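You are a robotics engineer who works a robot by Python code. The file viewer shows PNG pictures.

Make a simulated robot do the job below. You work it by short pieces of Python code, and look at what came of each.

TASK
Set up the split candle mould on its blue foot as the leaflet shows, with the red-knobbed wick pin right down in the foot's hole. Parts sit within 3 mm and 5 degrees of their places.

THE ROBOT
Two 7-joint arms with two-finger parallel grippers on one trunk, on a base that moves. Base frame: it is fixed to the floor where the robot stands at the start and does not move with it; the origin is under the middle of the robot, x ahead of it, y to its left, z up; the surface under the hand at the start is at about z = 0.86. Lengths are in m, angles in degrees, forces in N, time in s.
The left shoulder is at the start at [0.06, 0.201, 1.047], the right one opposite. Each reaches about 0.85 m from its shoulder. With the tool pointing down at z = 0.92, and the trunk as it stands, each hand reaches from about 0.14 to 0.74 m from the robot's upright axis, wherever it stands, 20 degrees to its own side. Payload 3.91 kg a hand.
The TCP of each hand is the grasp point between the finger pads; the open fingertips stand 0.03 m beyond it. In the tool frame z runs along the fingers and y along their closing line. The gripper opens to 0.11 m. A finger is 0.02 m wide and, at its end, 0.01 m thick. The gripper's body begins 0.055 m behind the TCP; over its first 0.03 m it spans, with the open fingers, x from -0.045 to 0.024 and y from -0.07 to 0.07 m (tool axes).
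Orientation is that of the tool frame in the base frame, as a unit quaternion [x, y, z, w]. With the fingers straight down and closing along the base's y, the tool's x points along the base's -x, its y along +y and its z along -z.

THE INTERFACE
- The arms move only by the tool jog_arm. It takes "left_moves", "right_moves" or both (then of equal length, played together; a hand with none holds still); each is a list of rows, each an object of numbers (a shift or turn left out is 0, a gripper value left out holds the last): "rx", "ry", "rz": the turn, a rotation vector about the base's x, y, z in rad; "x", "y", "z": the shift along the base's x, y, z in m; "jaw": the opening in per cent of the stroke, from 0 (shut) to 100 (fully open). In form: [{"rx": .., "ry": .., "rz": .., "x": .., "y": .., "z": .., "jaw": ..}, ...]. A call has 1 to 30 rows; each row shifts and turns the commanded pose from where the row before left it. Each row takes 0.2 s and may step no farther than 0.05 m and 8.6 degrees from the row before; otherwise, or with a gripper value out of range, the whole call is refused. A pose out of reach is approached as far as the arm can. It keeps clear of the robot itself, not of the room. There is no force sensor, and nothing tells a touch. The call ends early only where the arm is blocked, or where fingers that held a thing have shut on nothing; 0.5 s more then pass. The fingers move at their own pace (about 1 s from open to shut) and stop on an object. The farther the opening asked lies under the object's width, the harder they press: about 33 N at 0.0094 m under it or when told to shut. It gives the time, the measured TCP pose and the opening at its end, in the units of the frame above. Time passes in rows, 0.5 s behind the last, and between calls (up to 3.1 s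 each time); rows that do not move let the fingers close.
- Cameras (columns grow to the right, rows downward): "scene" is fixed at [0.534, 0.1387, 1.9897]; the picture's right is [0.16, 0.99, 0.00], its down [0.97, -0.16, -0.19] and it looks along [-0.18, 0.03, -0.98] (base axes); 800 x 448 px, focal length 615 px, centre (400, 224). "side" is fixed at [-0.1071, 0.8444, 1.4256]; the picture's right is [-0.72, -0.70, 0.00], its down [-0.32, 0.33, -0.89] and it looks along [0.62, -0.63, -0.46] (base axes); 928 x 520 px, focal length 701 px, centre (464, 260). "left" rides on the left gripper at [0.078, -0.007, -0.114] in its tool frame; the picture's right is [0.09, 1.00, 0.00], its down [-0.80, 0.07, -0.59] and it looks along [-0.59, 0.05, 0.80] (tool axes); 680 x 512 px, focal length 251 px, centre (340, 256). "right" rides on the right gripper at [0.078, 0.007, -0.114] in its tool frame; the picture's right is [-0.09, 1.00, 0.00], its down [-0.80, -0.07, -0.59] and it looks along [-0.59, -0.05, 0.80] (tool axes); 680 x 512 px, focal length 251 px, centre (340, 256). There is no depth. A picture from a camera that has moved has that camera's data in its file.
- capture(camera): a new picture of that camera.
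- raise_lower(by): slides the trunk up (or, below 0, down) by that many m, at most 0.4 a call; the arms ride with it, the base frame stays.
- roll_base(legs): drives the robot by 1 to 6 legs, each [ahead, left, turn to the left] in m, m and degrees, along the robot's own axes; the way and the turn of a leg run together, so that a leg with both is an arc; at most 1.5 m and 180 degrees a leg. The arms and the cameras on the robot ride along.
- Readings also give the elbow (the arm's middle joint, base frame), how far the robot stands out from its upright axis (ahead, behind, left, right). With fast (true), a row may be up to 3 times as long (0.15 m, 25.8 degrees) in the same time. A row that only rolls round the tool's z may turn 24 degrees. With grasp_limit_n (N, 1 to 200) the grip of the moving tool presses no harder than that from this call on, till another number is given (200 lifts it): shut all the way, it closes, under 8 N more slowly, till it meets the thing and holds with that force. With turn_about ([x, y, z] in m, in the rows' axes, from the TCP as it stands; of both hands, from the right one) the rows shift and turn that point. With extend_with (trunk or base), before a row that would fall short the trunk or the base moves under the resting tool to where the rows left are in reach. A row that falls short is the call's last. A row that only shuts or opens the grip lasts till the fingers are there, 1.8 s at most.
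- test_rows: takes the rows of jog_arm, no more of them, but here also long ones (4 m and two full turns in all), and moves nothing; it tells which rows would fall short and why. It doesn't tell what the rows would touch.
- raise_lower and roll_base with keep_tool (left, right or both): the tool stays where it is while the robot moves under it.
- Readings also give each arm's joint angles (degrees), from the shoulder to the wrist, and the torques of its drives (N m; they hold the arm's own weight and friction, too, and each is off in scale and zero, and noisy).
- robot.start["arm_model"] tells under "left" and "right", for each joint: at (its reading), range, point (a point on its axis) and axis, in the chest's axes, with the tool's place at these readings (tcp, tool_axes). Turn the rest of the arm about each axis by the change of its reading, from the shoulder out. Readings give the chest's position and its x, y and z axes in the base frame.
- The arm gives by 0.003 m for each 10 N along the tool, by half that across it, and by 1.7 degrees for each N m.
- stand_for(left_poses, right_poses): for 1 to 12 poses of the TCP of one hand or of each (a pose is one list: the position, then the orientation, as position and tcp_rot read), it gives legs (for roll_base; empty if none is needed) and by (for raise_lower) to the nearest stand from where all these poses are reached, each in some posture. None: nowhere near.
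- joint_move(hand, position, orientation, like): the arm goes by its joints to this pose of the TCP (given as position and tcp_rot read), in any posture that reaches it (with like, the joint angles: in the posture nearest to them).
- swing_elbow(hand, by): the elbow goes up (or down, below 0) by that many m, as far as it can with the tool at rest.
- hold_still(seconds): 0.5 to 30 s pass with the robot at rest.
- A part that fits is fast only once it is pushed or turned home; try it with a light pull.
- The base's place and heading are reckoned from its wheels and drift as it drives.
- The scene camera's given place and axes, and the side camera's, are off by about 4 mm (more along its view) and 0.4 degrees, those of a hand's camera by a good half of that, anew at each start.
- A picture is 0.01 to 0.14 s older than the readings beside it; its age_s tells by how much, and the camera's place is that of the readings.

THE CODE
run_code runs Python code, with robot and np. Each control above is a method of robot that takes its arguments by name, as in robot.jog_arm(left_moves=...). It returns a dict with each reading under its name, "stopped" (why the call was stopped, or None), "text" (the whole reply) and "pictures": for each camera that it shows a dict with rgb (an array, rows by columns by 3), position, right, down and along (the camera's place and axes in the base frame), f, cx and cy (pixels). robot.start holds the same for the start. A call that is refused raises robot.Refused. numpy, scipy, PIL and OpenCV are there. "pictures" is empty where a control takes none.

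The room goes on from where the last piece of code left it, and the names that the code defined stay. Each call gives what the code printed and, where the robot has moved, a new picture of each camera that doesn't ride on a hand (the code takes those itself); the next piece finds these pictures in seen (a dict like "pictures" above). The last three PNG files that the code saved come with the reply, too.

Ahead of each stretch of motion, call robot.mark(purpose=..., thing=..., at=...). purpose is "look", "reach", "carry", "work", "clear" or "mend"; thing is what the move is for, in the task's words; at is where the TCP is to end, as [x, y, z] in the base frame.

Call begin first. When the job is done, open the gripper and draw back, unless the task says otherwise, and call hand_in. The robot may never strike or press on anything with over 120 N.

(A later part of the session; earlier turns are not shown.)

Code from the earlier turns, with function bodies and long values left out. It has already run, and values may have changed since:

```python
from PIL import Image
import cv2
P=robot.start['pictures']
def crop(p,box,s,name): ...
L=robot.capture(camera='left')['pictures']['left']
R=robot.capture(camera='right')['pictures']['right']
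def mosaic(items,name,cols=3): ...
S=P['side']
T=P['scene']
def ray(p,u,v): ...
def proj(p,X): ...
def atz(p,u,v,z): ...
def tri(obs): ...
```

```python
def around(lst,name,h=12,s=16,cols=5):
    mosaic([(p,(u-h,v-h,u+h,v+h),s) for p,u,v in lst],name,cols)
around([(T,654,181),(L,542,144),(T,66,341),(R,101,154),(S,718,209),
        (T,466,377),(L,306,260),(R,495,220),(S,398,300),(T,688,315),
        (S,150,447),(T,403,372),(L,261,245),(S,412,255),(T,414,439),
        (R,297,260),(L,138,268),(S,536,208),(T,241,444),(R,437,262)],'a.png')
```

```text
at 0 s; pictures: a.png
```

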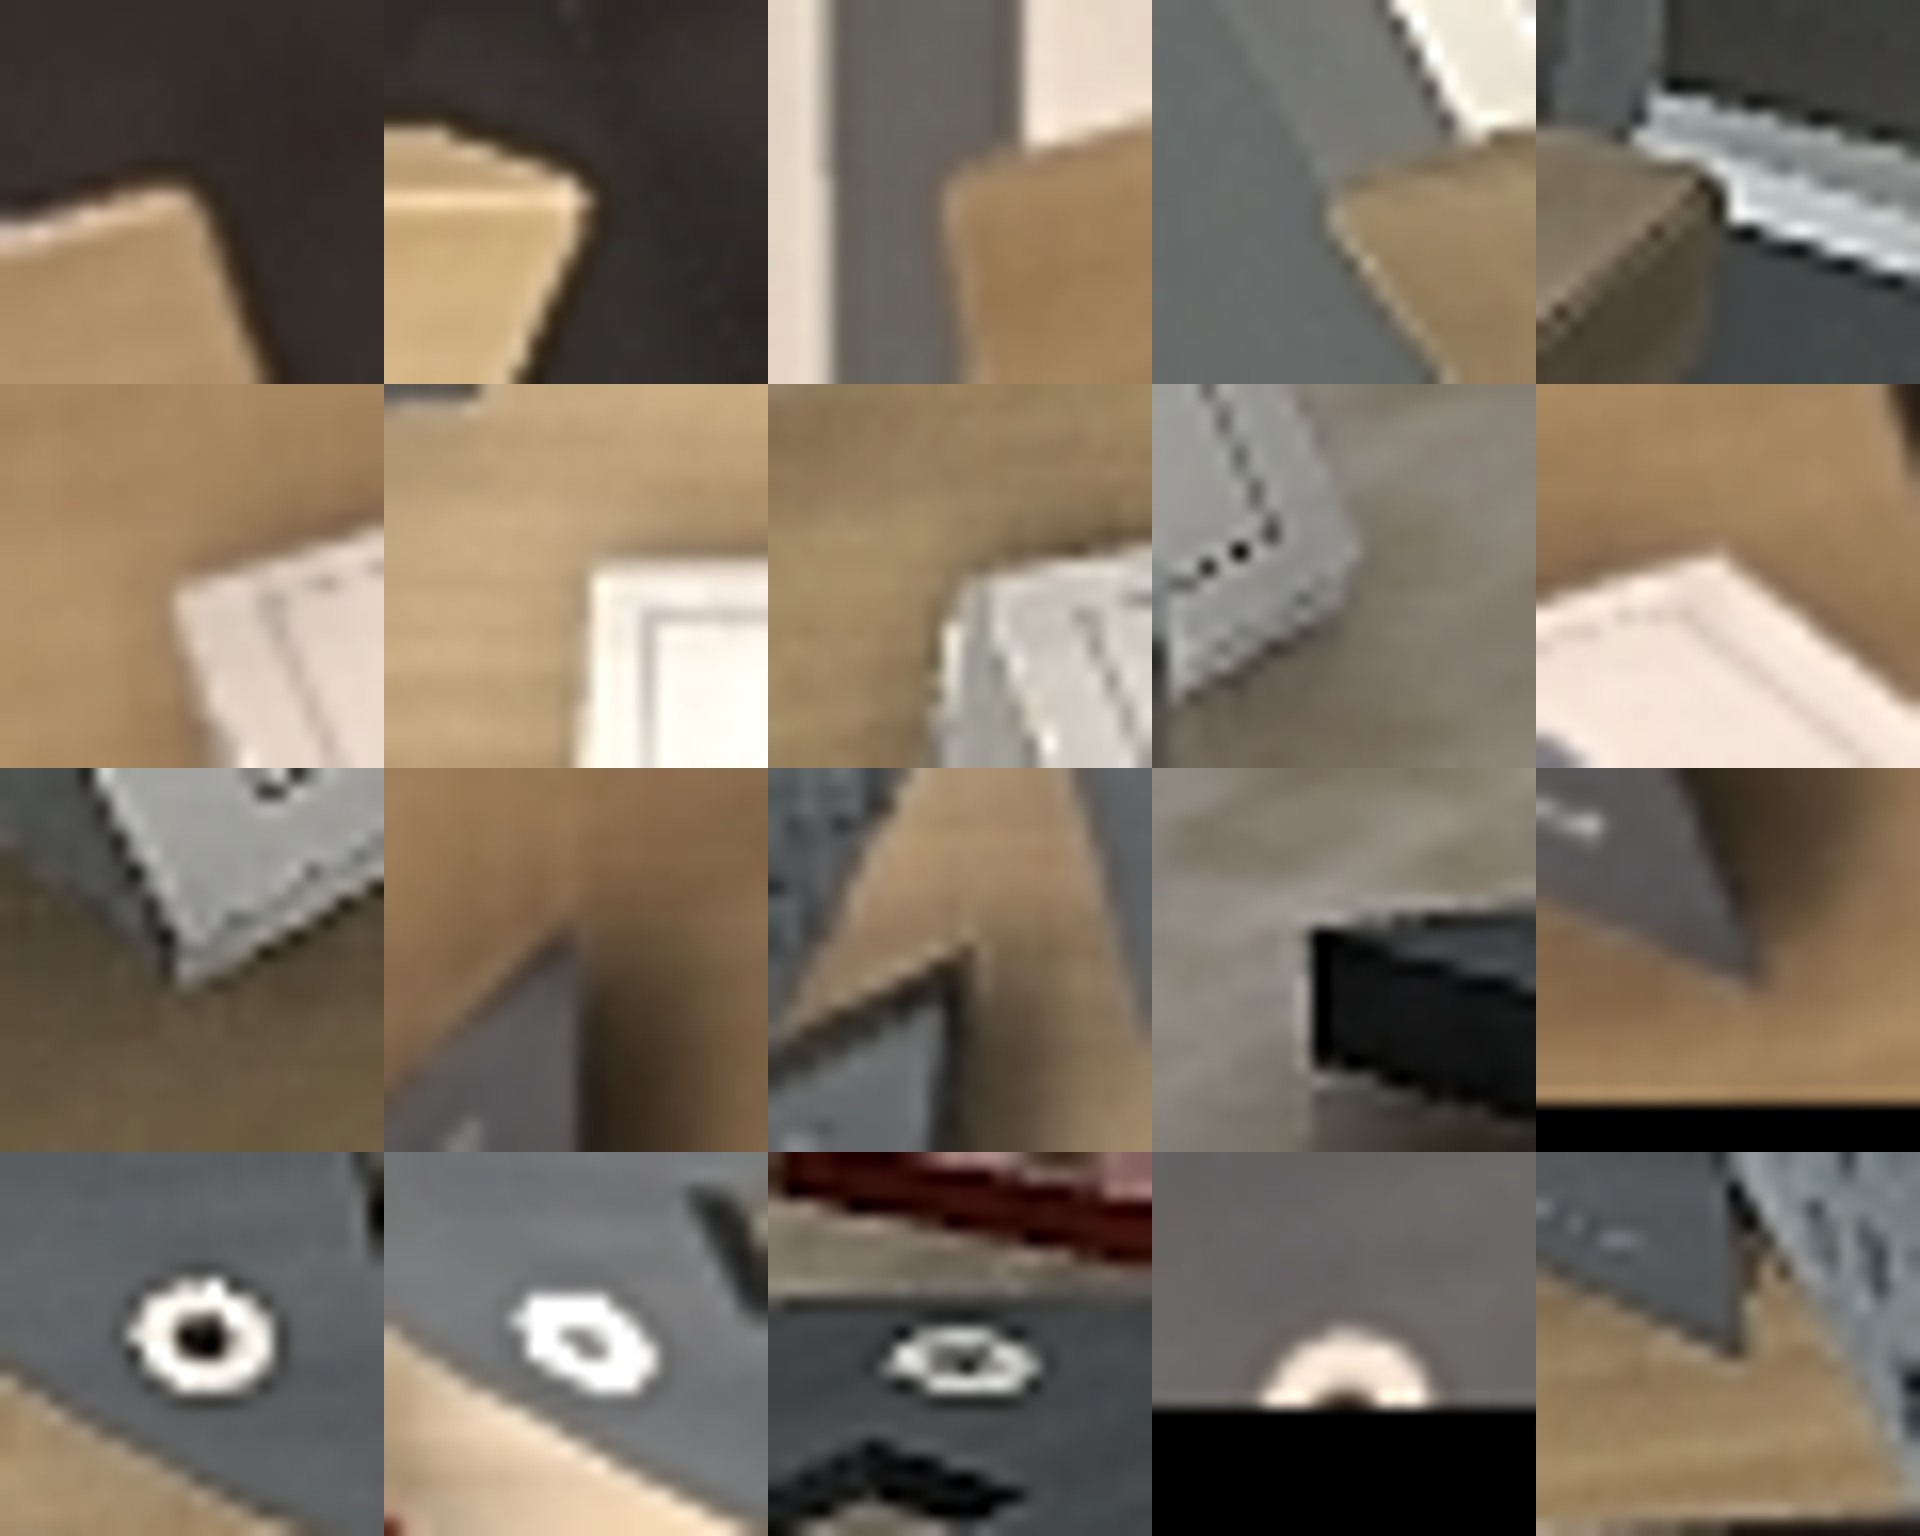

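```python
from scipy.optimize import least_squares
from scipy.spatial.transform import Rotation as Rot
def ar(u,v,X,Y): return (u-12+(X%384)/16, v-12+(Y%384)/16)
pts={
'hole':dict(T=(272+276/8,284+276/8),S=(520+341/6,220+278/6),R=(320+327/8,110+361/8),L=(135+308/8,150+348/8)),
'bA':dict(T=(400+93/8,300+197/8),R=(460+108/6.4,155+135/6.4),L=(245+171/8,205+168/8),S=(405+396/5,200+412/5)),
'bB':dict(T=(400+350/8,300+110/8),R=(460+362/6.4,155+79/6.4),L=(245+400/8,205+156/8),S=(405+283/5,200+490/5)),
'bC':dict(T=(400+436/8,300+370/8),R=(460+326/6.4,155+295/6.4),L=(245+440/8,205+350/8),S=(405+125/5,200+432/5)),
'bD':dict(T=(400+176/8,300+460/8),R=(460+99/6.4,155+346/6.4),L=(245+223/8,205+359/8)),
'bA0':dict(R=(460+40/6.4,155+80/6.4),L=(245+210/8,205+90/8),S=(405+396/5,200+538/5)),
'bB0':dict(R=(460+272/6.4,155+29/6.4),L=(245+424/8,205+78/8),S=(405+283/5,200+620/5)),
'hub':dict(T=(552+320/8,205+250/8),S=(290+296/6,400+175/6),L=(405+362/8,145+375/8)),
'knob':dict(T=(400+313/8,300+293/8),S=(405+245/5,200+47/5),R=(460+548/6.4,155+468/6.4),L=(245+212/8,205+580/8)),
'tl':dict(T=ar(654,181,192,182),L=ar(542,144,596,198)),
'tr':dict(T=ar(66,341,942,180),R=ar(101,154,1325,213),S=ar(718,209,1712,175)),
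'lf':dict(T=ar(466,377,265,598),L=ar(306,260,648,614),R=ar(495,220,1078,610),S=ar(398,300,1280,535)),
'lf2':dict(T=ar(688,315,1682,608),S=ar(150,447,270,798)),
'tail':dict(T=ar(414,439,1768,995),S=ar(412,255,1310,928),R=ar(437,262,1742,1360)),
'eye':dict(R=ar(297,260,203,1337),L=ar(138,268,587,1342),S=ar(536,208,962,1360),T=(241.1,448.4)),
}
C0=dict(T=T,S=S,L=L,R=R)
def adj(p,d):
    # d: shift (cam axes) and rotvec (cam axes)
    M=np.stack([p['right'],p['down'],p['along']],1)
    M2=M@Rot.from_rotvec(d[3:6]).as_matrix()
    q=dict(p);q['position']=p['position']+M@d[:3];q['right'],q['down'],q['along']=M2.T
    return q
names=list(pts);cn=list(C0)
X0=np.array([tri([(C0[c],*uv) for c,uv in pts[n].items()])[0] for n in names])
sig={'T':[.004,.004,.006]+[.007]*3,'S':[.004,.004,.006]+[.007]*3,'L':[.0023]*3+[.004]*3,'R':[.0023]*3+[.004]*3}
def res(x,show=False):
    cs={c:adj(C0[c],x[6*i:6*i+6]) for i,c in enumerate(cn)}
    X=x[24:].reshape(-1,3);r=[]
    for n,Xi in zip(names,X):
        e={c:proj(cs[c],Xi)[0]-uv for c,uv in pts[n].items()}
        if show: print(n,Xi,{c:np.round(v,1) for c,v in e.items()})
        for v in e.values(): r+=list(v/0.35)
    for i,c in enumerate(cn): r+=list(x[6*i:6*i+6]/sig[c])
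    return np.array(r)
sol=least_squares(res,np.r_[np.zeros(24),X0.ravel()],x_scale=1e-3)
res(sol.x,True);print(sol.x[:24].reshape(4,6),sol.cost)
```

```text
hole [ 0.478  -0.0244  0.8748] {'T': array([-0. , -0.1]), 'S': array([ 0. , -0.1]), 'R': array([-0.1,  0. ]), 'L': array([0.1, 0. ])}
bA [0.5198 0.1587 0.9012] {'T': array([-0.2, -0.1]), 'R': array([0.2, 0.1]), 'L': array([-0.2,  0.1]), 'S': array([-0.1,  0.2])}
bB [0.5107 0.2169 0.9022] {'T': array([-0.3,  0.1]), 'R': array([0.2, 0.1]), 'L': array([0. , 0.2]), 'S': array([0. , 0.2])}
bC [0.5685 0.2259 0.9024] {'T': array([-0.1, -0.1]), 'R': array([0.2, 0.2]), 'L': array([-0.3, -0. ]), 'S': array([-0. ,  0.2])}
bD [0.5778 0.1681 0.9024] {'T': array([ 0.4, -0.3]), 'R': array([-0.4, -0. ]), 'L': array([-0.1,  0.4])}
bA0 [0.5194 0.1589 0.8574] {'R': array([-0.1, -0. ]), 'L': array([-0.1, -0.4]), 'S': array([-0.3, -0.2])}
bB0 [0.5108 0.2173 0.8581] {'R': array([-0.2, -0.1]), 'L': array([ 0.3, -0.1]), 'S': array([-0.1, -0.2])}
hub [0.419  0.5069 0.8928] {'T': array([0.3, 0.5]), 'S': array([ 0.2, -0.1]), 'L': array([ 0.2, -0.3])}
knob [0.5464 0.1953 1.0256] {'T': array([ 0.1, -0.2]), 'S': array([0.1, 0.1]), 'R': array([-0.2, -0.2]), 'L': array([0.1, 0.6])}
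tl [0.3294 0.6557 0.8627] {'T': array([ 0.1, -0.2]), 'L': array([-0.2,  0. ])}
tr [ 0.4443 -0.4645  0.8546] {'T': array([0.1, 0.2]), 'R': array([-0. , -0.1]), 'S': array([ 0.1, -0.1])}
lf [0.6296 0.2468 0.8676] {'T': array([-0.1,  0.2]), 'L': array([ 0.1, -0.3]), 'R': array([ 0.1, -0.1]), 'S': array([-0.1, -0.2])}
lf2 [0.5869 0.6481 0.8678] {'T': array([-0.1, -0. ]), 'S': array([-0.1, -0. ])}
tail [0.7177 0.1341 0.8726] {'T': array([-0.2,  0.1]), 'S': array([0. , 0.1]), 'R': array([0.3, 0.1])}
eye [ 0.6797 -0.1663  0.8743] {'R': array([0.1, 0. ]), 'L': array([-0. , -0.2]), 'S': array([ 0.1, -0.1]), 'T': array([0. , 0.1])}
[[-0.0024  0.0016 -0.0001 -0.0091  0.0001  0.0015]
 [-0.0012  0.0016 -0.0007  0.0018  0.0005  0.0019]
 [-0.0009  0.0001 -0.001   0.0049 -0.0033 -0.0029]
 [ 0.0013 -0.0003  0.0002 -0.0009  0.0041  0.0014]] 17.524558071199067
at 0 s; pictures: none, as the robot has not moved
```

```python
D={c:sol.x[6*i:6*i+6].copy() for i,c in enumerate(cn)}
Tc,Sc,Lc,Rc=[adj(C0[c],D[c]) for c in 'TSLR']
def t(*a): 
    X,e=tri(a); return X,np.abs(e).max()
print('A flange top near',t((Rc,190+148/8,135+207/8),(Tc,150+180/8,310+83/8),(Lc,65/8,155+222/8),(Sc,595+418/6,160+205/6)))
print('A flange top far',t((Rc,190+180/8,135+625/8),(Tc,150+100/8,310+465/8),(Lc,185/8,155+550/8)))
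print('A flange bot near',t((Rc,190+337/8,135+80/8),(Lc,485/8,155+85/8),(Sc,595+375/6,160+490/6)))
print('A rim near',t((Rc,190+100/8,135+318/8),(Tc,150+133/8,310+137/8),(Sc,595+400/6,160+145/6)))
print('A rim far',t((Rc,190+128/8,135+600/8),(Tc,150+72/8,310+403/8),(Sc,595+280/6,160+88/6),(Lc,75/8,155+532/8)))
print('B rim near',t((Tc,500+436/8,265+(715-560)/8),(Lc,340+436/8,195+(1025-640)/8),(Sc,325+240/6,285+175/6)))
print('B rim far',t((Tc,500+328/8,265+(950-560)/8),(Lc,340+232/8,195+(1155-640)/8),(Sc,325+228/6,285+40/6),(Rc,575+(1078-640)/6,120+(1078-640)/6)))
print('B fl near top',t((Tc,500+440/8,265+(660-560)/8),(Lc,340+460/8,195+(955-640)/8),(Sc,325+250/6,285+265/6)))
print('B fl near bot',t((Lc,340+390/8,195+(765-640)/8),(Sc,325+278/6,285+632/6),(Rc,575+(970-640)/6,120+(705-640)/6)))
print('B fl far top',t((Tc,500+280/8,265+(1005-560)/8),(Lc,340+210/8,195+(1160-640)/8),(Rc,575+(970-640)/6,120+(1090-640)/6)))
from scipy.ndimage import map_coordinates, gaussian_filter
def circ(c,r,a0=0,a1=360,n=90):
    a=np.radians(np.linspace(a0,a1,n));return np.stack([c[0]+r*np.cos(a),c[1]+r*np.sin(a),np.full(n,c[2])],1)
def overlay(p,curves,box=None,s=8,pad=8,size=None,col=(0,255,0)):
    uv=[proj(p,c) for c in curves]
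    if box is None:
        al=np.vstack(uv);lo=np.floor(al.min(0)-pad).astype(int);hi=np.ceil(al.max(0)+pad).astype(int);box=(*lo,*hi)
    if size: s=max(1,int(size/max(box[2]-box[0],box[3]-box[1])))
    im=Image.fromarray(p['rgb']).crop(tuple(int(b) for b in box));im=np.array(im.resize((im.width*s,im.height*s),Image.BICUBIC))
    for u in uv:
        q=np.round(((u-box[:2])*s-0.5)*16).astype(np.int32)
        cv2.polylines(im,[q],False,col,1,cv2.LINE_AA,4)
    return Image.fromarray(im)
def grid(ims,name,cols=2):
    w=max(i.width for i in ims);h=max(i.height for i in ims);rows=(len(ims)+cols-1)//cols
    M=Image.new('RGB',(w*cols,h*rows))
    for k,i in enumerate(ims): M.paste(i,((k%cols)*w,(k//cols)*h))
    M.save(name)
def edges(p,X,w=2.0,thr=6):
    # strongest colour edge along the normal of the projected curve
    uv=proj(p,X);tg=np.gradient(uv,axis=0);tg/=np.linalg.norm(tg,axis=1)[:,None]+1e-12
    n=np.stack([-tg[:,1],tg[:,0]],1)
    if '_f' not in p: p['_f']=[gaussian_filter(p['rgb'][...,k].astype(float),0.5) for k in range(3)]
    s=np.arange(-w-0.5,w+0.51,0.1)
    Q=uv[:,None]+n[:,None]*s[None,:,None]
    v=np.stack([map_coordinates(f,[Q[...,1]-.5,Q[...,0]-.5],order=3,mode='nearest') for f in p['_f']],-1)
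    g=np.linalg.norm(v[:,10:]-v[:,:-10],axis=-1);s2=s[5:-5]
    k=g.argmax(1);ok=(k>0)&(k<len(s2)-1)&(g.max(1)>thr)
    H,W=p['rgb'].shape[:2]; ok&=(uv[:,0]>3)&(uv[:,0]<W-3)&(uv[:,1]>3)&(uv[:,1]<H-3)
    return uv+n*s2[k][:,None],n,ok
def fit(model,x0,scale,ws=(2.5,1.5,1.0),prior=None,thr=6):
    x=np.array(x0,float)
    for w in ws:
        E=[edges(p,X,w,thr) for p,X in model(x)]
        def r(x):
            o=[(((proj(p,X)-e)*n).sum(1))[ok] for (p,X),(e,n,ok) in zip(model(x),E)]
            if prior: o.append(prior(x))
            return np.concatenate(o)
        so=least_squares(r,x,x_scale=scale,loss='soft_l1',f_scale=0.25);x=so.x
    return x,np.sqrt(np.mean(so.fun**2)),len(so.fun)
def mfoot(x):
    return [(p,circ(x[:3],r)) for p in (Tc,Sc,Lc,Rc) for r in x[3:5]]
xf,e,n=fit(mfoot,[.478,-.0244,.885,.055,.03],1e-3);print(xf,e,n)
grid([overlay(p,[circ(xf[:3],xf[3]),circ(xf[:3],xf[4]),circ([*xf[:2],.858],xf[3]),circ([*xf[:2],.875],xf[4]),circ([*xf[:2],.875],.008)],size=700) for p in (Tc,Sc,Lc,Rc)],'a.png')
```

```text
A flange top near (array([ 0.4473, -0.2346,  0.9511]), np.float64(0.7))
A flange top far (array([ 0.5229, -0.2578,  0.9526]), np.float64(0.5))
A flange bot near (array([ 0.4476, -0.2347,  0.8574]), np.float64(0.2))
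A rim near (array([ 0.459 , -0.2405,  0.9659]), np.float64(0.8))
A rim far (array([ 0.51  , -0.2571,  0.9668]), np.float64(0.7))
B rim near (array([0.495 , 0.4037, 0.9659]), np.float64(0.6))
B rim far (array([0.5393, 0.369 , 0.9651]), np.float64(1.9))
B fl near top (array([0.4841, 0.4102, 0.9521]), np.float64(0.7))
B fl near bot (array([0.4843, 0.4097, 0.8571]), np.float64(0.7))
B fl far top (array([0.548 , 0.362 , 0.9528]), np.float64(0.2))
[ 0.4783 -0.0245  0.8845  0.0532  0.0306] 0.314546119707667 672
at 0 s; pictures: a.png
```

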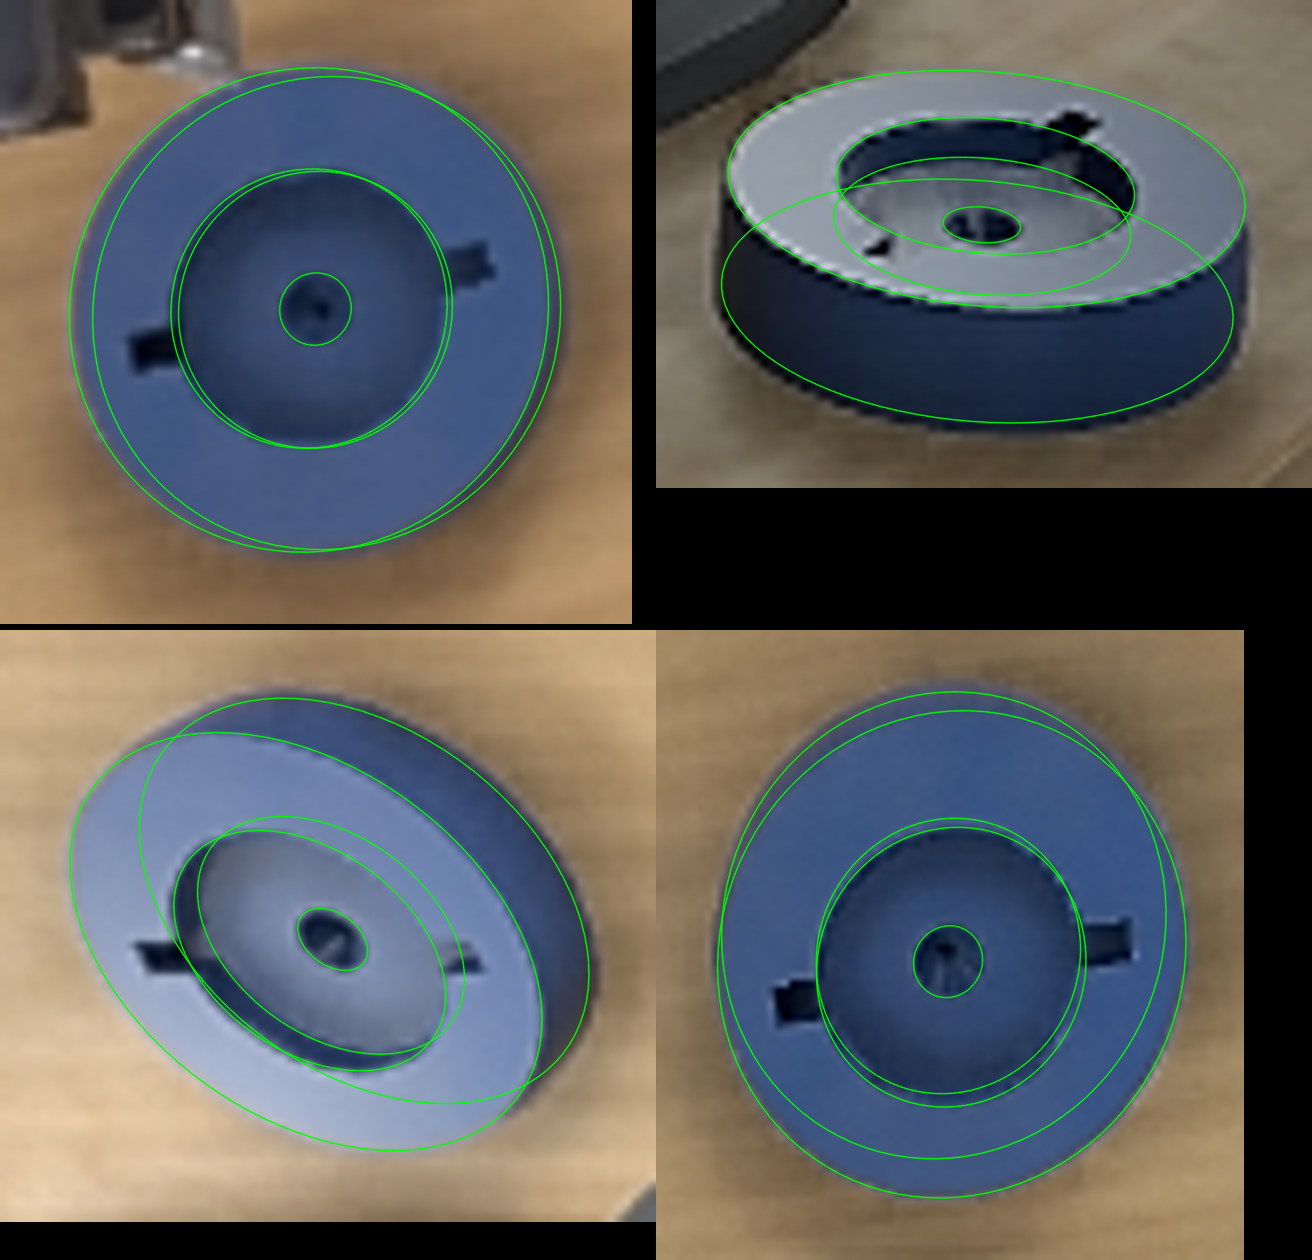

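```python
ZT=0.8577
def Rz(a): return Rot.from_euler('z',a,degrees=True).as_matrix()
def seg(a,b,n=20): return np.linspace(a,b,n)
def shell_local(Ro=.028,Ri=.025,H=.108,Hf=.094,W=.0395,tf=.003):
    c={}
    c['to']=circ([0,0,H],Ro,-88,88,40);c['ti']=circ([0,0,H],Ri,-88,88,40);c['bo']=circ([0,0,0],Ro,-84,84,40);c['bi']=circ([0,0,0],Ri,-90,90,40)
    for s,k in((1,'p'),(-1,'m')):
        c['f0'+k]=seg([0,s*W,0],[0,s*W,Hf]);c['f1'+k]=seg([tf,s*W,0],[tf,s*W,Hf]);c['ie'+k]=seg([0,s*Ri,0],[0,s*Ri,H])
        c['ft'+k]=np.array([[0,s*Ro,H],[0,s*Ro,Hf],[0,s*W,Hf],[tf,s*W,Hf],[tf,s*Ro,Hf]])
        c['fb'+k]=np.array([[0,s*Ri,0],[0,s*W,0],[tf,s*W,0],[tf,s*Ro,0]])
    return c
def place(c,pos,Rm): return {k:v@Rm.T+pos for k,v in c.items()}
A0=np.array([.4851,-.2462,ZT]);aA=np.degrees(np.arctan2(-.2578+.2346,.5229-.4473))+90
B0=np.array([.5160,.3861,ZT]);aB=np.degrees(np.arctan2(.362-.4102,.548-.4841))-90
A0=A0-.0015*Rz(aA)[:,0];B0=B0-.0015*Rz(aB)[:,0]
print(A0,aA,B0,aB)
grid([overlay(p,list(place(shell_local(),c,Rz(a)).values()),size=560,pad=4) for c,a in((A0,aA),(B0,aB)) for p in (Tc,Sc,Lc,Rc)],'a.png',4)
for p,a,b in [(Rc,(320+(768-640)/8,110+413/8),(320+(1175-640)/8,110+337/8)),(Tc,(272+(648-560)/8,284+322/8),(272+(1012-560)/8,284+228/8)),(Lc,(135+(755-640)/8,150+370/8),(135+(1095-640)/8,150+367/8))]:
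    a=atz(p,*a,.8845);b=atz(p,*b,.8845);print((a+b)/2,np.linalg.norm(a-b),np.degrees(np.arctan2(*(b-a)[1::-1])))
def foot_local(w=.0047,W=.041):
    c={'o':circ([0,0,.0268],.0532),'i':circ([0,0,.0268],.0304),'h':circ([0,0,.017],.008)}
    for s,k in((1,'p'),(-1,'m')): c['n'+k]=np.array([[w,s*.03,.0268],[w,s*W,.0268],[-w,s*W,.0268],[-w,s*.03,.0268]])
    return c
def ring_local(Ro=.034,Ri=.029,H=.018,Hh=.035,Rh=.009,w=.007):
    return {'o':circ([0,0,H],Ro),'i':circ([0,0,H],Ri),'b':circ([0,0,0],Ro),'h':circ([0,0,Hh],Rh),'hh':circ([0,0,Hh],.003),'l':seg([w,-.032,H+.001],[w,.032,H+.001]),'r':seg([-w,-.032,H+.001],[-w,.032,H+.001])}
F0=np.array([.4783,-.0245,ZT]);G0=np.array([.419,.5069,ZT])
grid([overlay(p,list(place(m,c,Rz(a)).values()),size=500,pad=4) for m,c,a in((foot_local(),F0,5),(ring_local(),G0,30)) for p in (Tc,Sc,Lc,Rc)],'b.png',4)
```

```text
[ 0.4847 -0.2476  0.8577] 72.93988595764742 [0.5169 0.3873 0.8577] -127.02738190058525
[ 0.4781 -0.0244  0.8845] 0.08173361089349564 95.21112824213301
[ 0.4782 -0.0242  0.8845] 0.08283357455173405 94.9843870773765
[ 0.4793 -0.0255  0.8845] 0.0830880410194237 95.66606870405006
at 0 s; pictures: b.png
```

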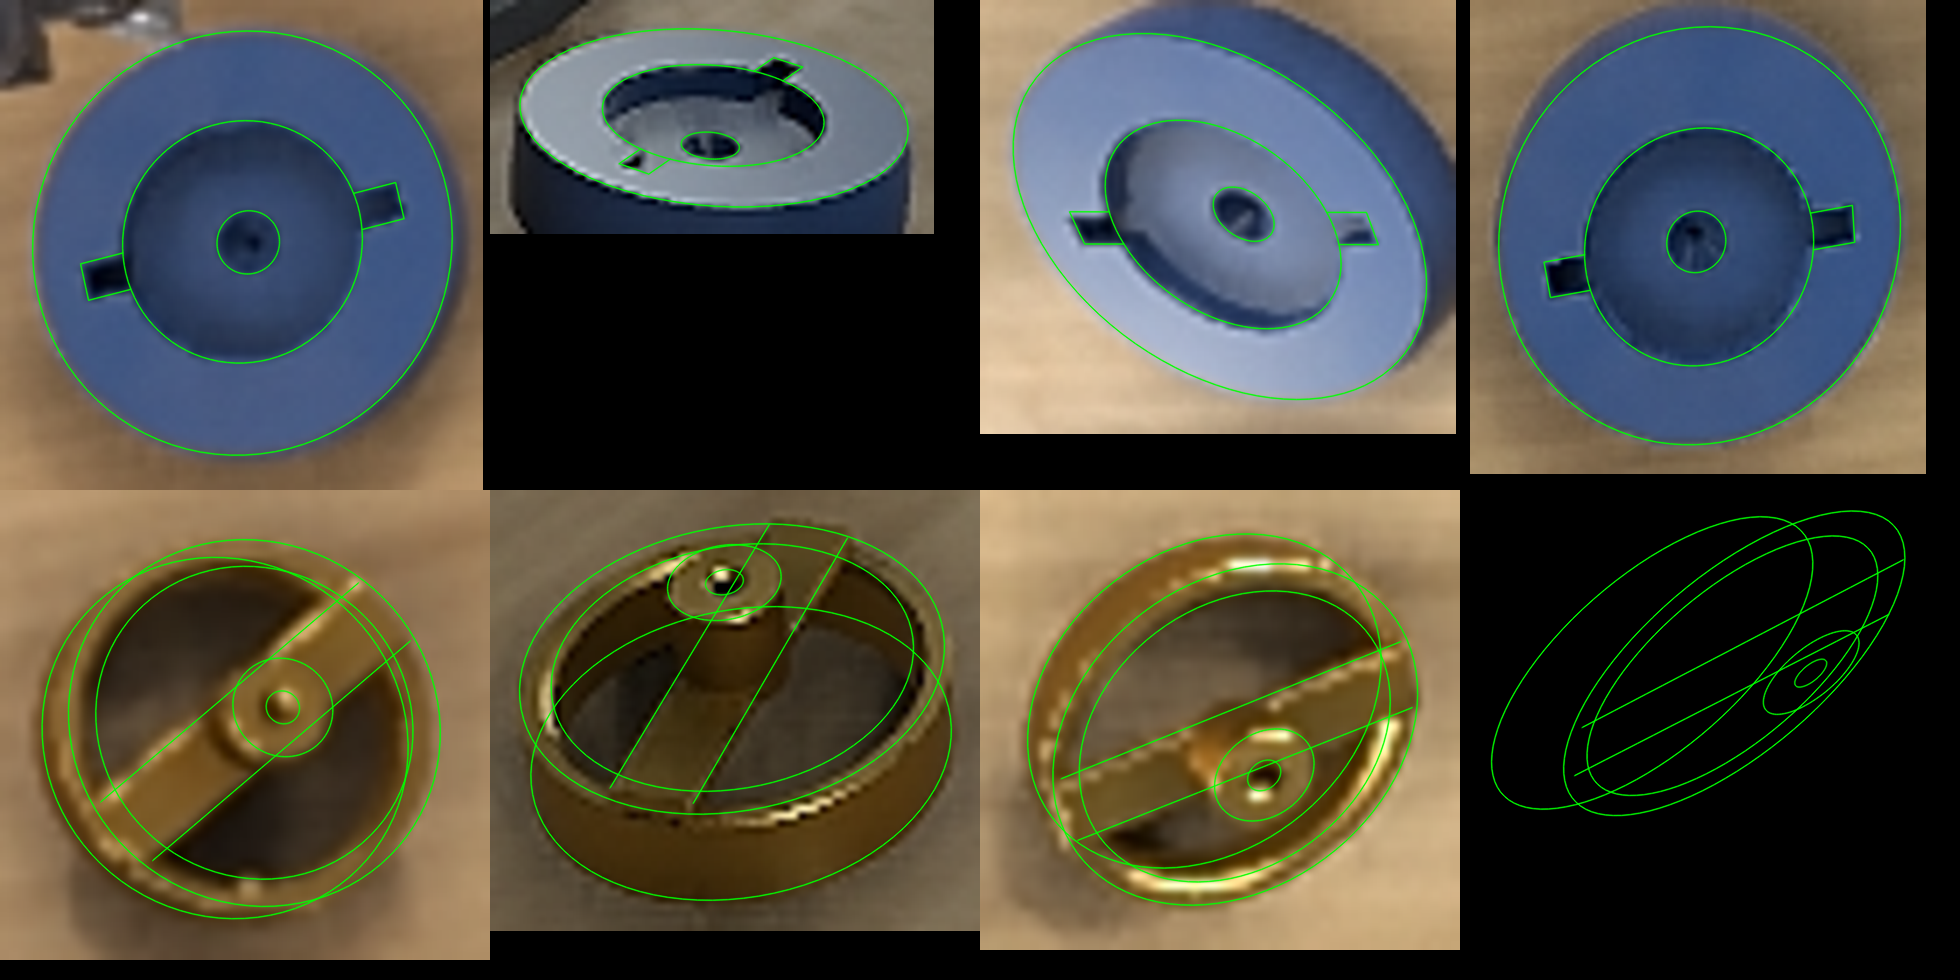

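View /workdir/runs/start0/a.png

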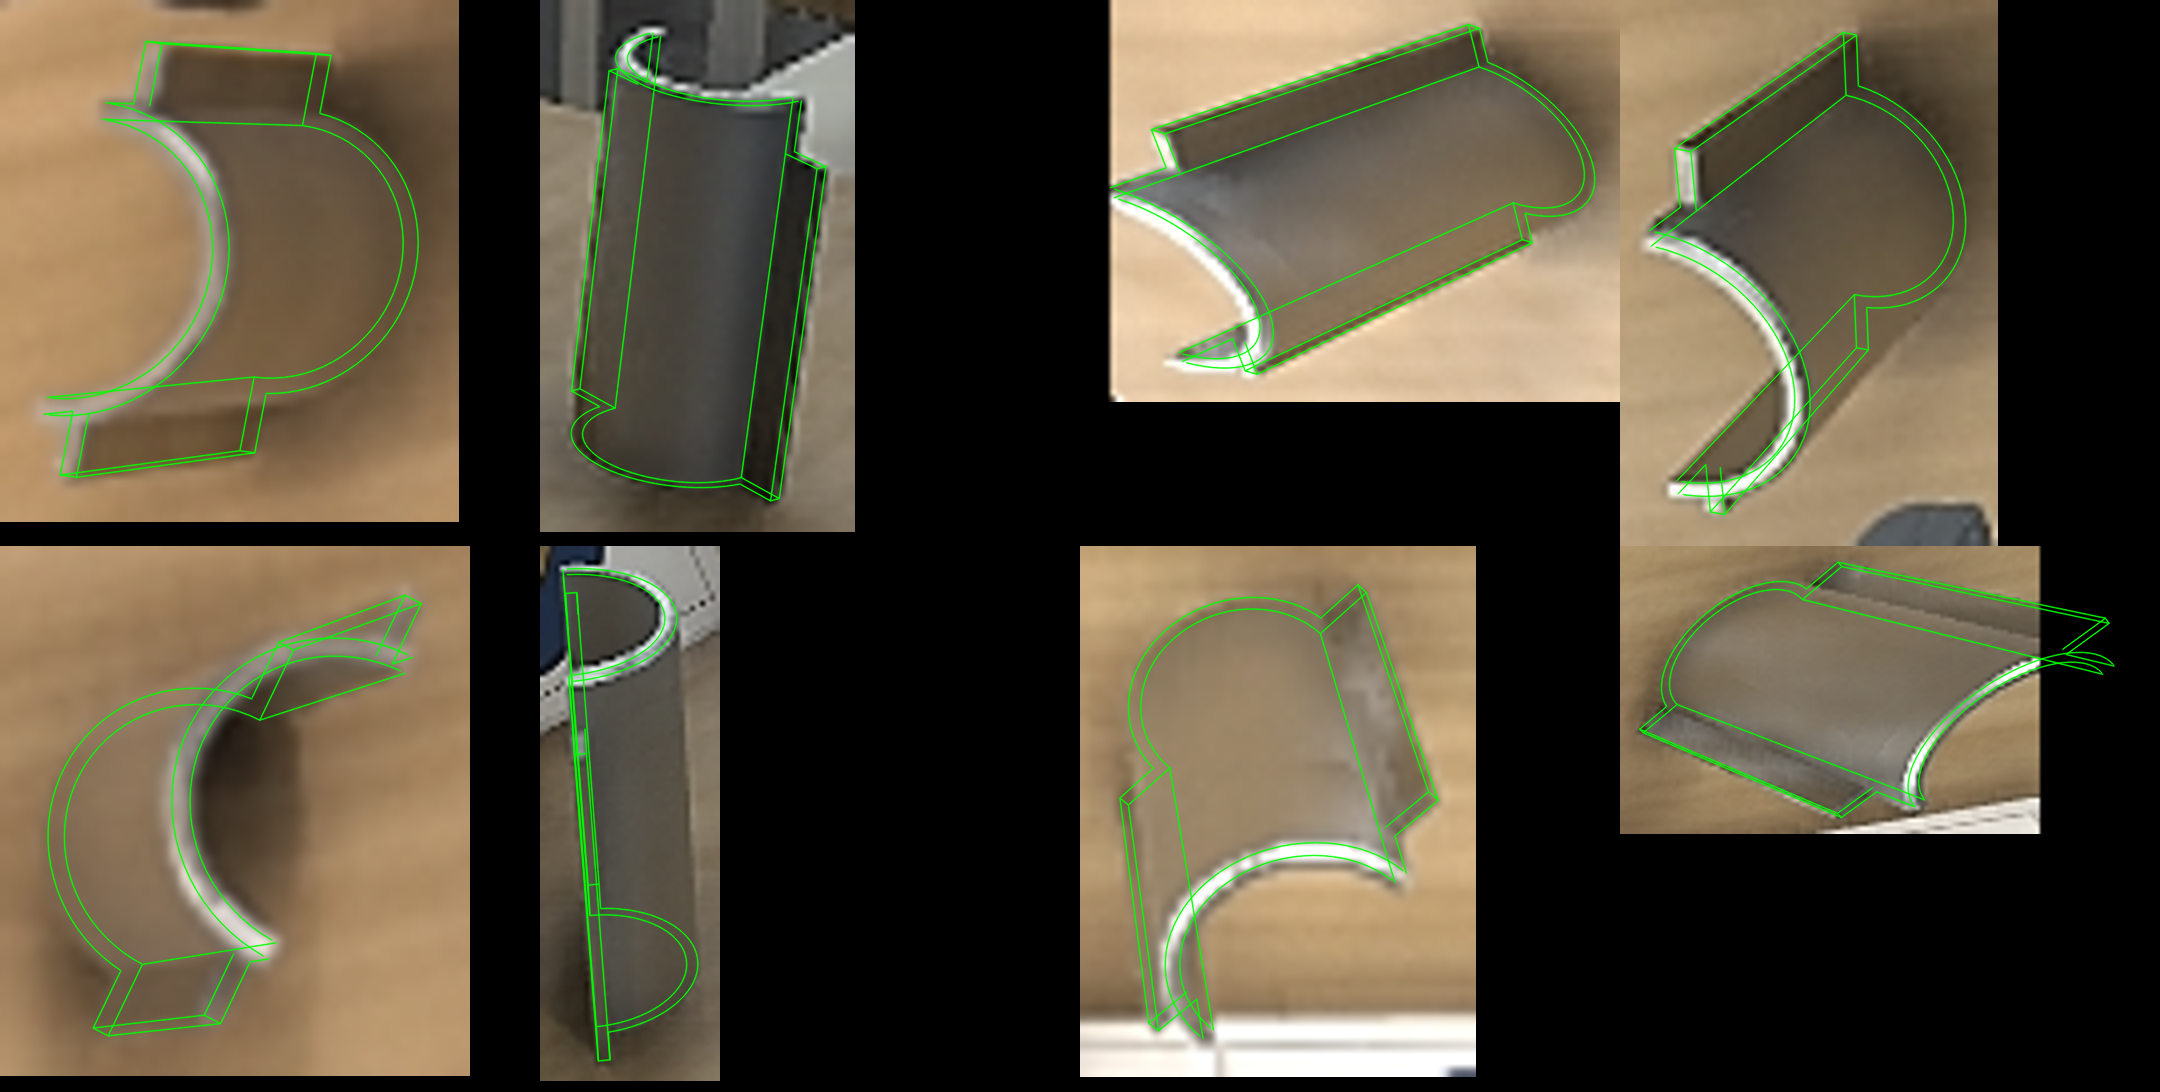

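```python
RD=np.diag([-1.,1,-1])
def Ry_(yaw): return Rz(yaw)@RD
st=dict(robot.start)
def pose(h,s=None):
    s=s or st
    return np.array(s[h+'_position']),Rot.from_quat(s[h+'_tcp_rot']).as_matrix()
cmd={h:list(pose(h)) for h in('left','right')}
jawv={'left':100.,'right':100.}
from scipy.interpolate import PchipInterpolator
def mkrows(h,way,R1=None,jaw=None,v=0.04,n=None,rot_span=(0,1),jaw_span=(0,0.8),start=None,corner=0.03):
    p0,R0=start or cmd[h]
    R1=R0 if R1 is None else R1
    W=np.array([p0]+[np.array(w,float) for w in way])
    # round the corners
    Q=[W[0]]
    for i in range(1,len(W)-1):
        a,b,c=W[i-1],W[i],W[i+1];la=np.linalg.norm(a-b);lc=np.linalg.norm(c-b)
        s=b+(a-b)/la*min(corner,la/2);e=b+(c-b)/lc*min(corner*2,lc/2) if i==1 else b+(c-b)/lc*min(corner,lc/2)
        for u in np.linspace(0,1,12): Q.append((1-u)**2*s+2*u*(1-u)*b+u*u*e)
    Q.append(W[-1]);Q=np.array(Q)
    d=np.r_[0,np.cumsum(np.linalg.norm(np.diff(Q,axis=0),axis=1)+1e-9)]
    rv=Rot.from_matrix(R1@R0.T).as_rotvec()
    if n is None: n=int(max(1,np.ceil(1.35*d[-1]/v),np.ceil(1.35*np.degrees(np.linalg.norm(rv))/8/(rot_span[1]-rot_span[0]))))
    u=np.linspace(0,1,n+1);s=0.35*u+0.65*(3*u*u-2*u**3)
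    Pp=np.stack([np.interp(s*d[-1],d,Q[:,k]) for k in range(3)],1)
    sr=np.clip((s-rot_span[0])/(rot_span[1]-rot_span[0]),0,1)
    rows=[]
    for i in range(n):
        dp=Pp[i+1]-Pp[i];dr=rv*(sr[i+1]-sr[i])
        r=dict(x=dp[0],y=dp[1],z=dp[2],rx=dr[0],ry=dr[1],rz=dr[2])
        if jaw is not None and u[i]>=jaw_span[0]: r['jaw']=jaw
        rows.append({k:float(x) for k,x in r.items()})
    return rows,[W[-1],R1]
def report(r,hs):
    print('t',r['clock'],'stopped',r['stopped'])
    for h in hs:
        p,Rm=pose(h,r)
        print(h,p,'err mm',np.round((p-cmd[h][0])*1e3,1),'rot err',np.round(np.degrees(Rot.from_matrix(Rm@cmd[h][1].T).as_rotvec()),2),'w',r[h+'_width'],'\n  q',r[h+'_joint angles'],'tau',r[h+'_joint torques'])
def go(left=None,right=None,**kw):
    global st
    a={};hs=[]
    for h,m in(('left',left),('right',right)):
        if m: a[h+'_moves']=m[0];hs.append(h)
    r=robot.jog_arm(**a,**kw)
    for h,m in(('left',left),('right',right)):
        if m: cmd[h]=list(m[1])
    st={**st,**r};report(st,hs);return r
def grip(h,j,**kw): return go(**{h:([{'jaw':float(j)}],cmd[h])},**kw)
def cam(c):
    r=robot.capture(camera=c);p=r['pictures'][c]
    q=adj(p,D[{'scene':'T','side':'S','left':'L','right':'R'}[c]]);q['raw']=p;q['st']=dict(st);return q
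RG=.0257;aF=5.2
gA=A0+Rz(aA)[:,0]*RG+[0,0,.110];pA=F0+Rz(aF)[:,0]*RG+[0,0,.017+.110]
gB=B0+Rz(aB)[:,0]*RG+[0,0,.110];pB=F0-Rz(aF)[:,0]*RG+[0,0,.017+.110]
print(gA,pA,gB,pB)
def long_rows(h,seq):
    p,Rm=cmd[h];rows=[]
    for q,y in seq:
        R1=Ry_(y);rv=Rot.from_matrix(R1@Rm.T).as_rotvec();d=np.array(q)-p
        rows.append(dict(zip('x y z rx ry rz'.split(),map(float,[*d,*rv]))));p,Rm=np.array(q),R1
    return rows
up=np.array([0,0,1.])
print(robot.test_rows(right_moves=long_rows('right',[(gA+.05*up,aA-90),(gA,aA-90),(gA+.06*up,aA-90),(pA+.04*up,aF-90),(pA,aF-90),(pA+.06*up,aF-90),([.40,-.30,1.12],-40)]))['text'])
print(robot.test_rows(left_moves=long_rows('left',[(gB+.05*up,aB+90),(gB,aB+90),(gB+.06*up,aB+90),([.42,.19,1.03],-60),(pB+.04*up+[0,.15,0],aF-90)]))['text'])
```

```text
[ 0.4922 -0.2231  0.9677] [ 0.5039 -0.0222  0.9847] [0.5014 0.3668 0.9677] [ 0.4527 -0.0268  0.9847]
every row is in reach
every row is in reach
at 0 s; pictures: scene, side
```

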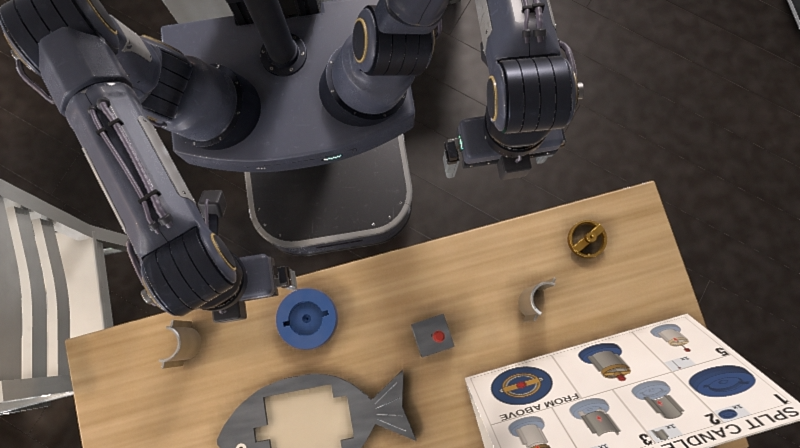

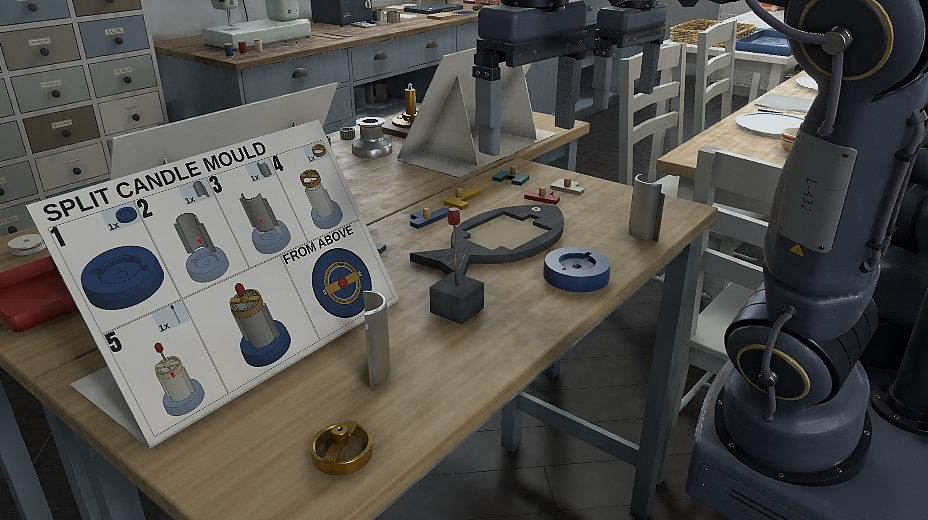

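```python
print(robot.test_rows(left_moves=long_rows('left',[(gB+.05*up,aB+90),(gB,aB+90),(gB+.06*up,aB+90),([.42,.19,1.03],-60),(pB+.04*up,aF-90),(pB,aF-90),(pB+.15*up+[.03,0,0],aF-90)]))['text'])
pre=gA+.045*up
robot.mark(purpose='reach',thing='first mould half',at=gA.tolist())
go(right=mkrows('right',[pre+.04*up,pre],Ry_(aA-90),jaw=24))
R1=cam('right');S1=cam('side');T1=cam('scene')
m=list(place(shell_local(),A0,Rz(aA)).values())
grid([overlay(R1,m,size=900,pad=40),overlay(S1,m,size=900,pad=40)],'a.png');crop(R1,(0,0,680,512),2,'r.png')
```

```text
left hand would fall short: row 5, 6, 7 (row 5: the arm would meet the other arm; short by 0.081 m and 9.0 degrees; no clear posture reaches the last pose from here; it does with the base -0.071 m ahead and -0.071 to the left; it does with the tool turned by [-1.0, 15.0, 0.0] degrees about the base axes; with extend_with the robot looks for a place from which the rows are in reach)
t 2.9 stopped None
right [ 0.4922 -0.2251  1.0139] err mm [ 0.  -2.   1.2] rot err [ 0.11 -0.02  0.04] w 0.0267 
  q [-34.2, 32.0, -42.8, 88.8, 1.2, 65.2, 13.0] tau [-4.66, -10.24, 0.12, -5.64, -0.07, 0.05, 0.03]
at 3 s; pictures: scene, side, a.png, r.png
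```

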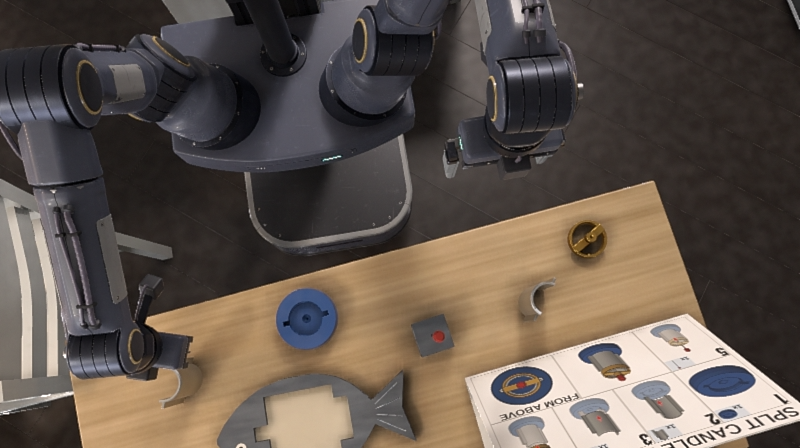

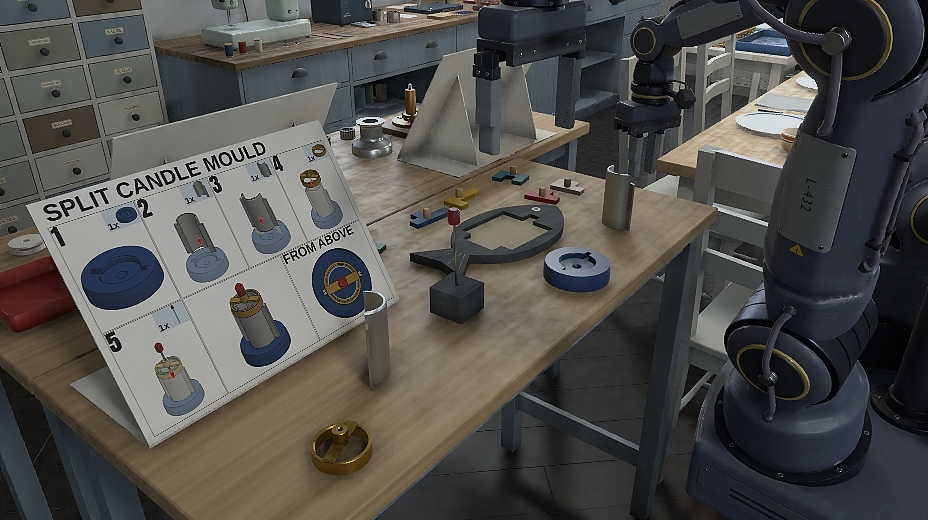

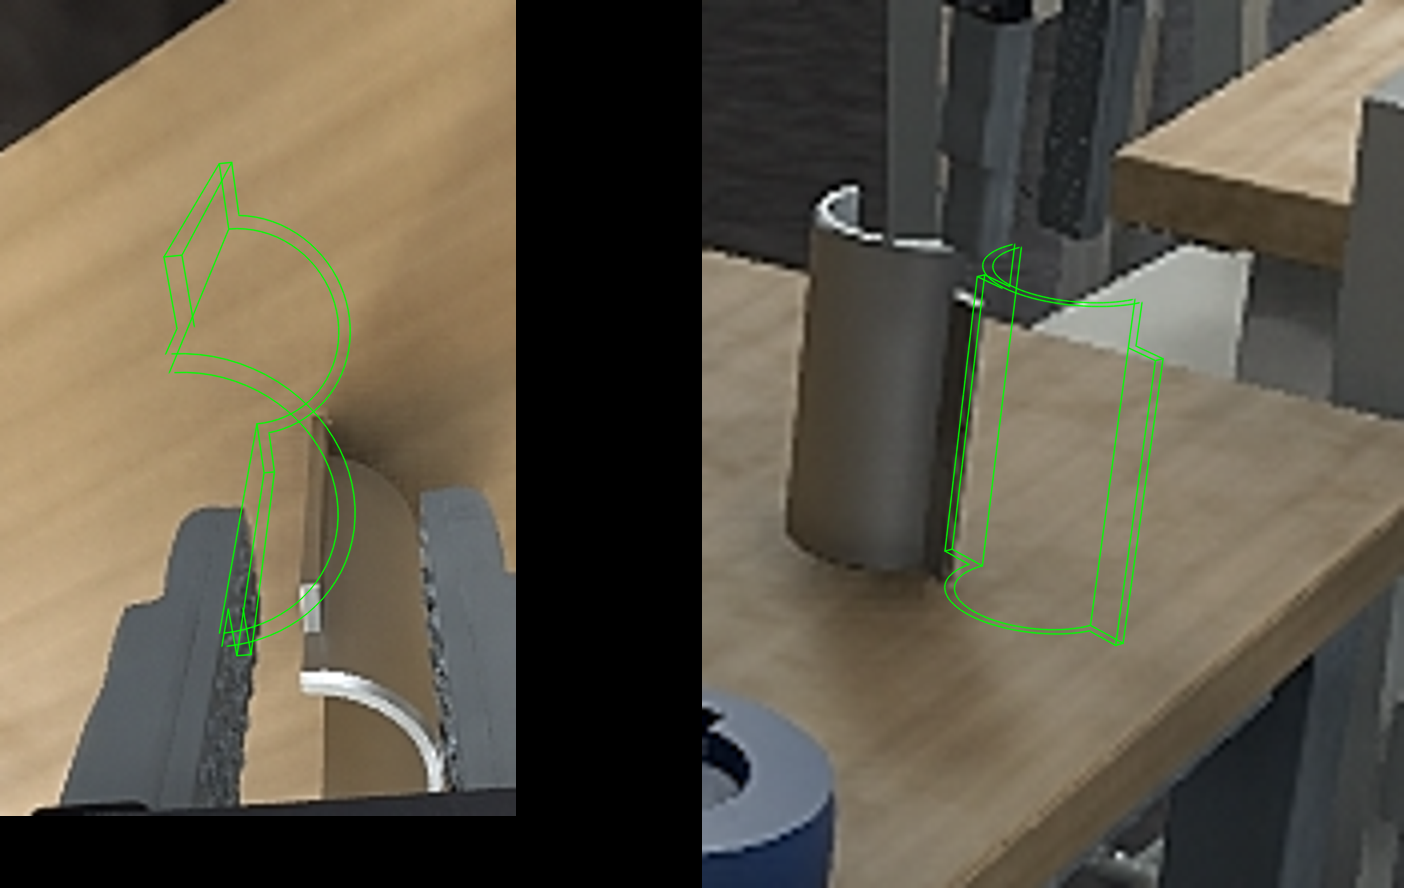

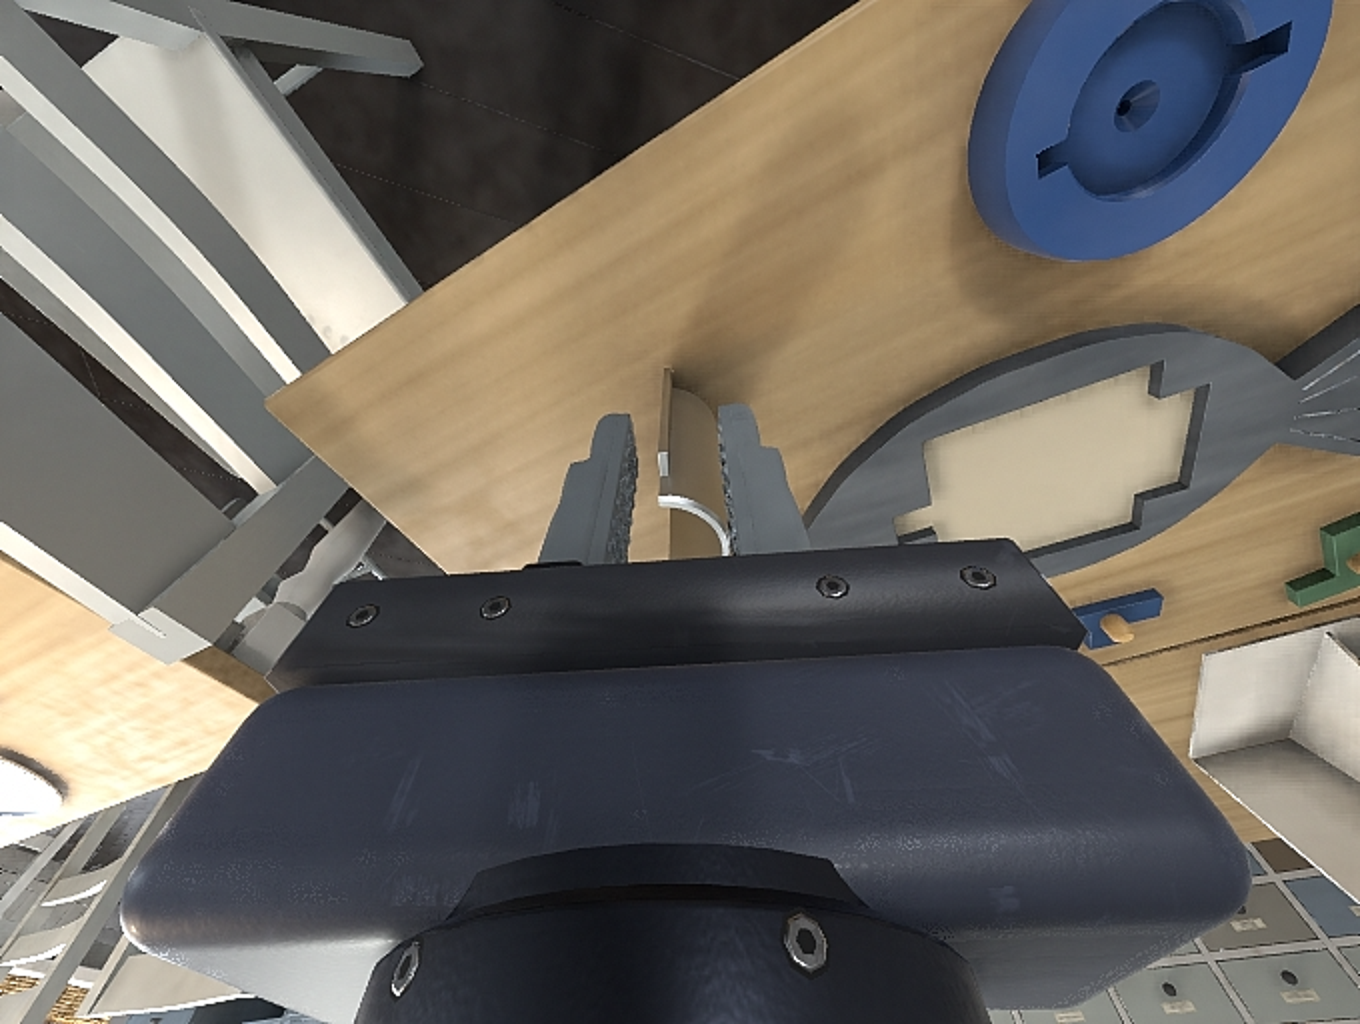

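```python
R1b=cam('right');S1b=cam('side');T1b=cam('scene')
print(np.abs(R1b['rgb'].astype(int)-R1['rgb']).mean())
a=atz(R1,668/2,368/2,ZT);b=atz(R1,663/2,452/2,ZT+.094);print(a,b)
mosaic([(R1b,(300,170,400,290),7),(T1b,(145,345,215,415),10),(S1b,(585,150,655,240),9)],'a.png',3)
grid([overlay(R1,list(place(foot_local(),F0,Rz(aF)).values()),size=900),overlay(T1,sum([list(place(m,c,Rz(a)).values()) for m,c,a in((foot_local(),F0,aF),(ring_local(),G0,30),(shell_local(),B0,aB))],[]),size=1100)],'b.png')
```

```text
2.8446719898897057
[ 0.5131 -0.2379  0.8577] [ 0.5124 -0.2381  0.9517]
at 3 s; pictures: none, as the robot has not moved
```

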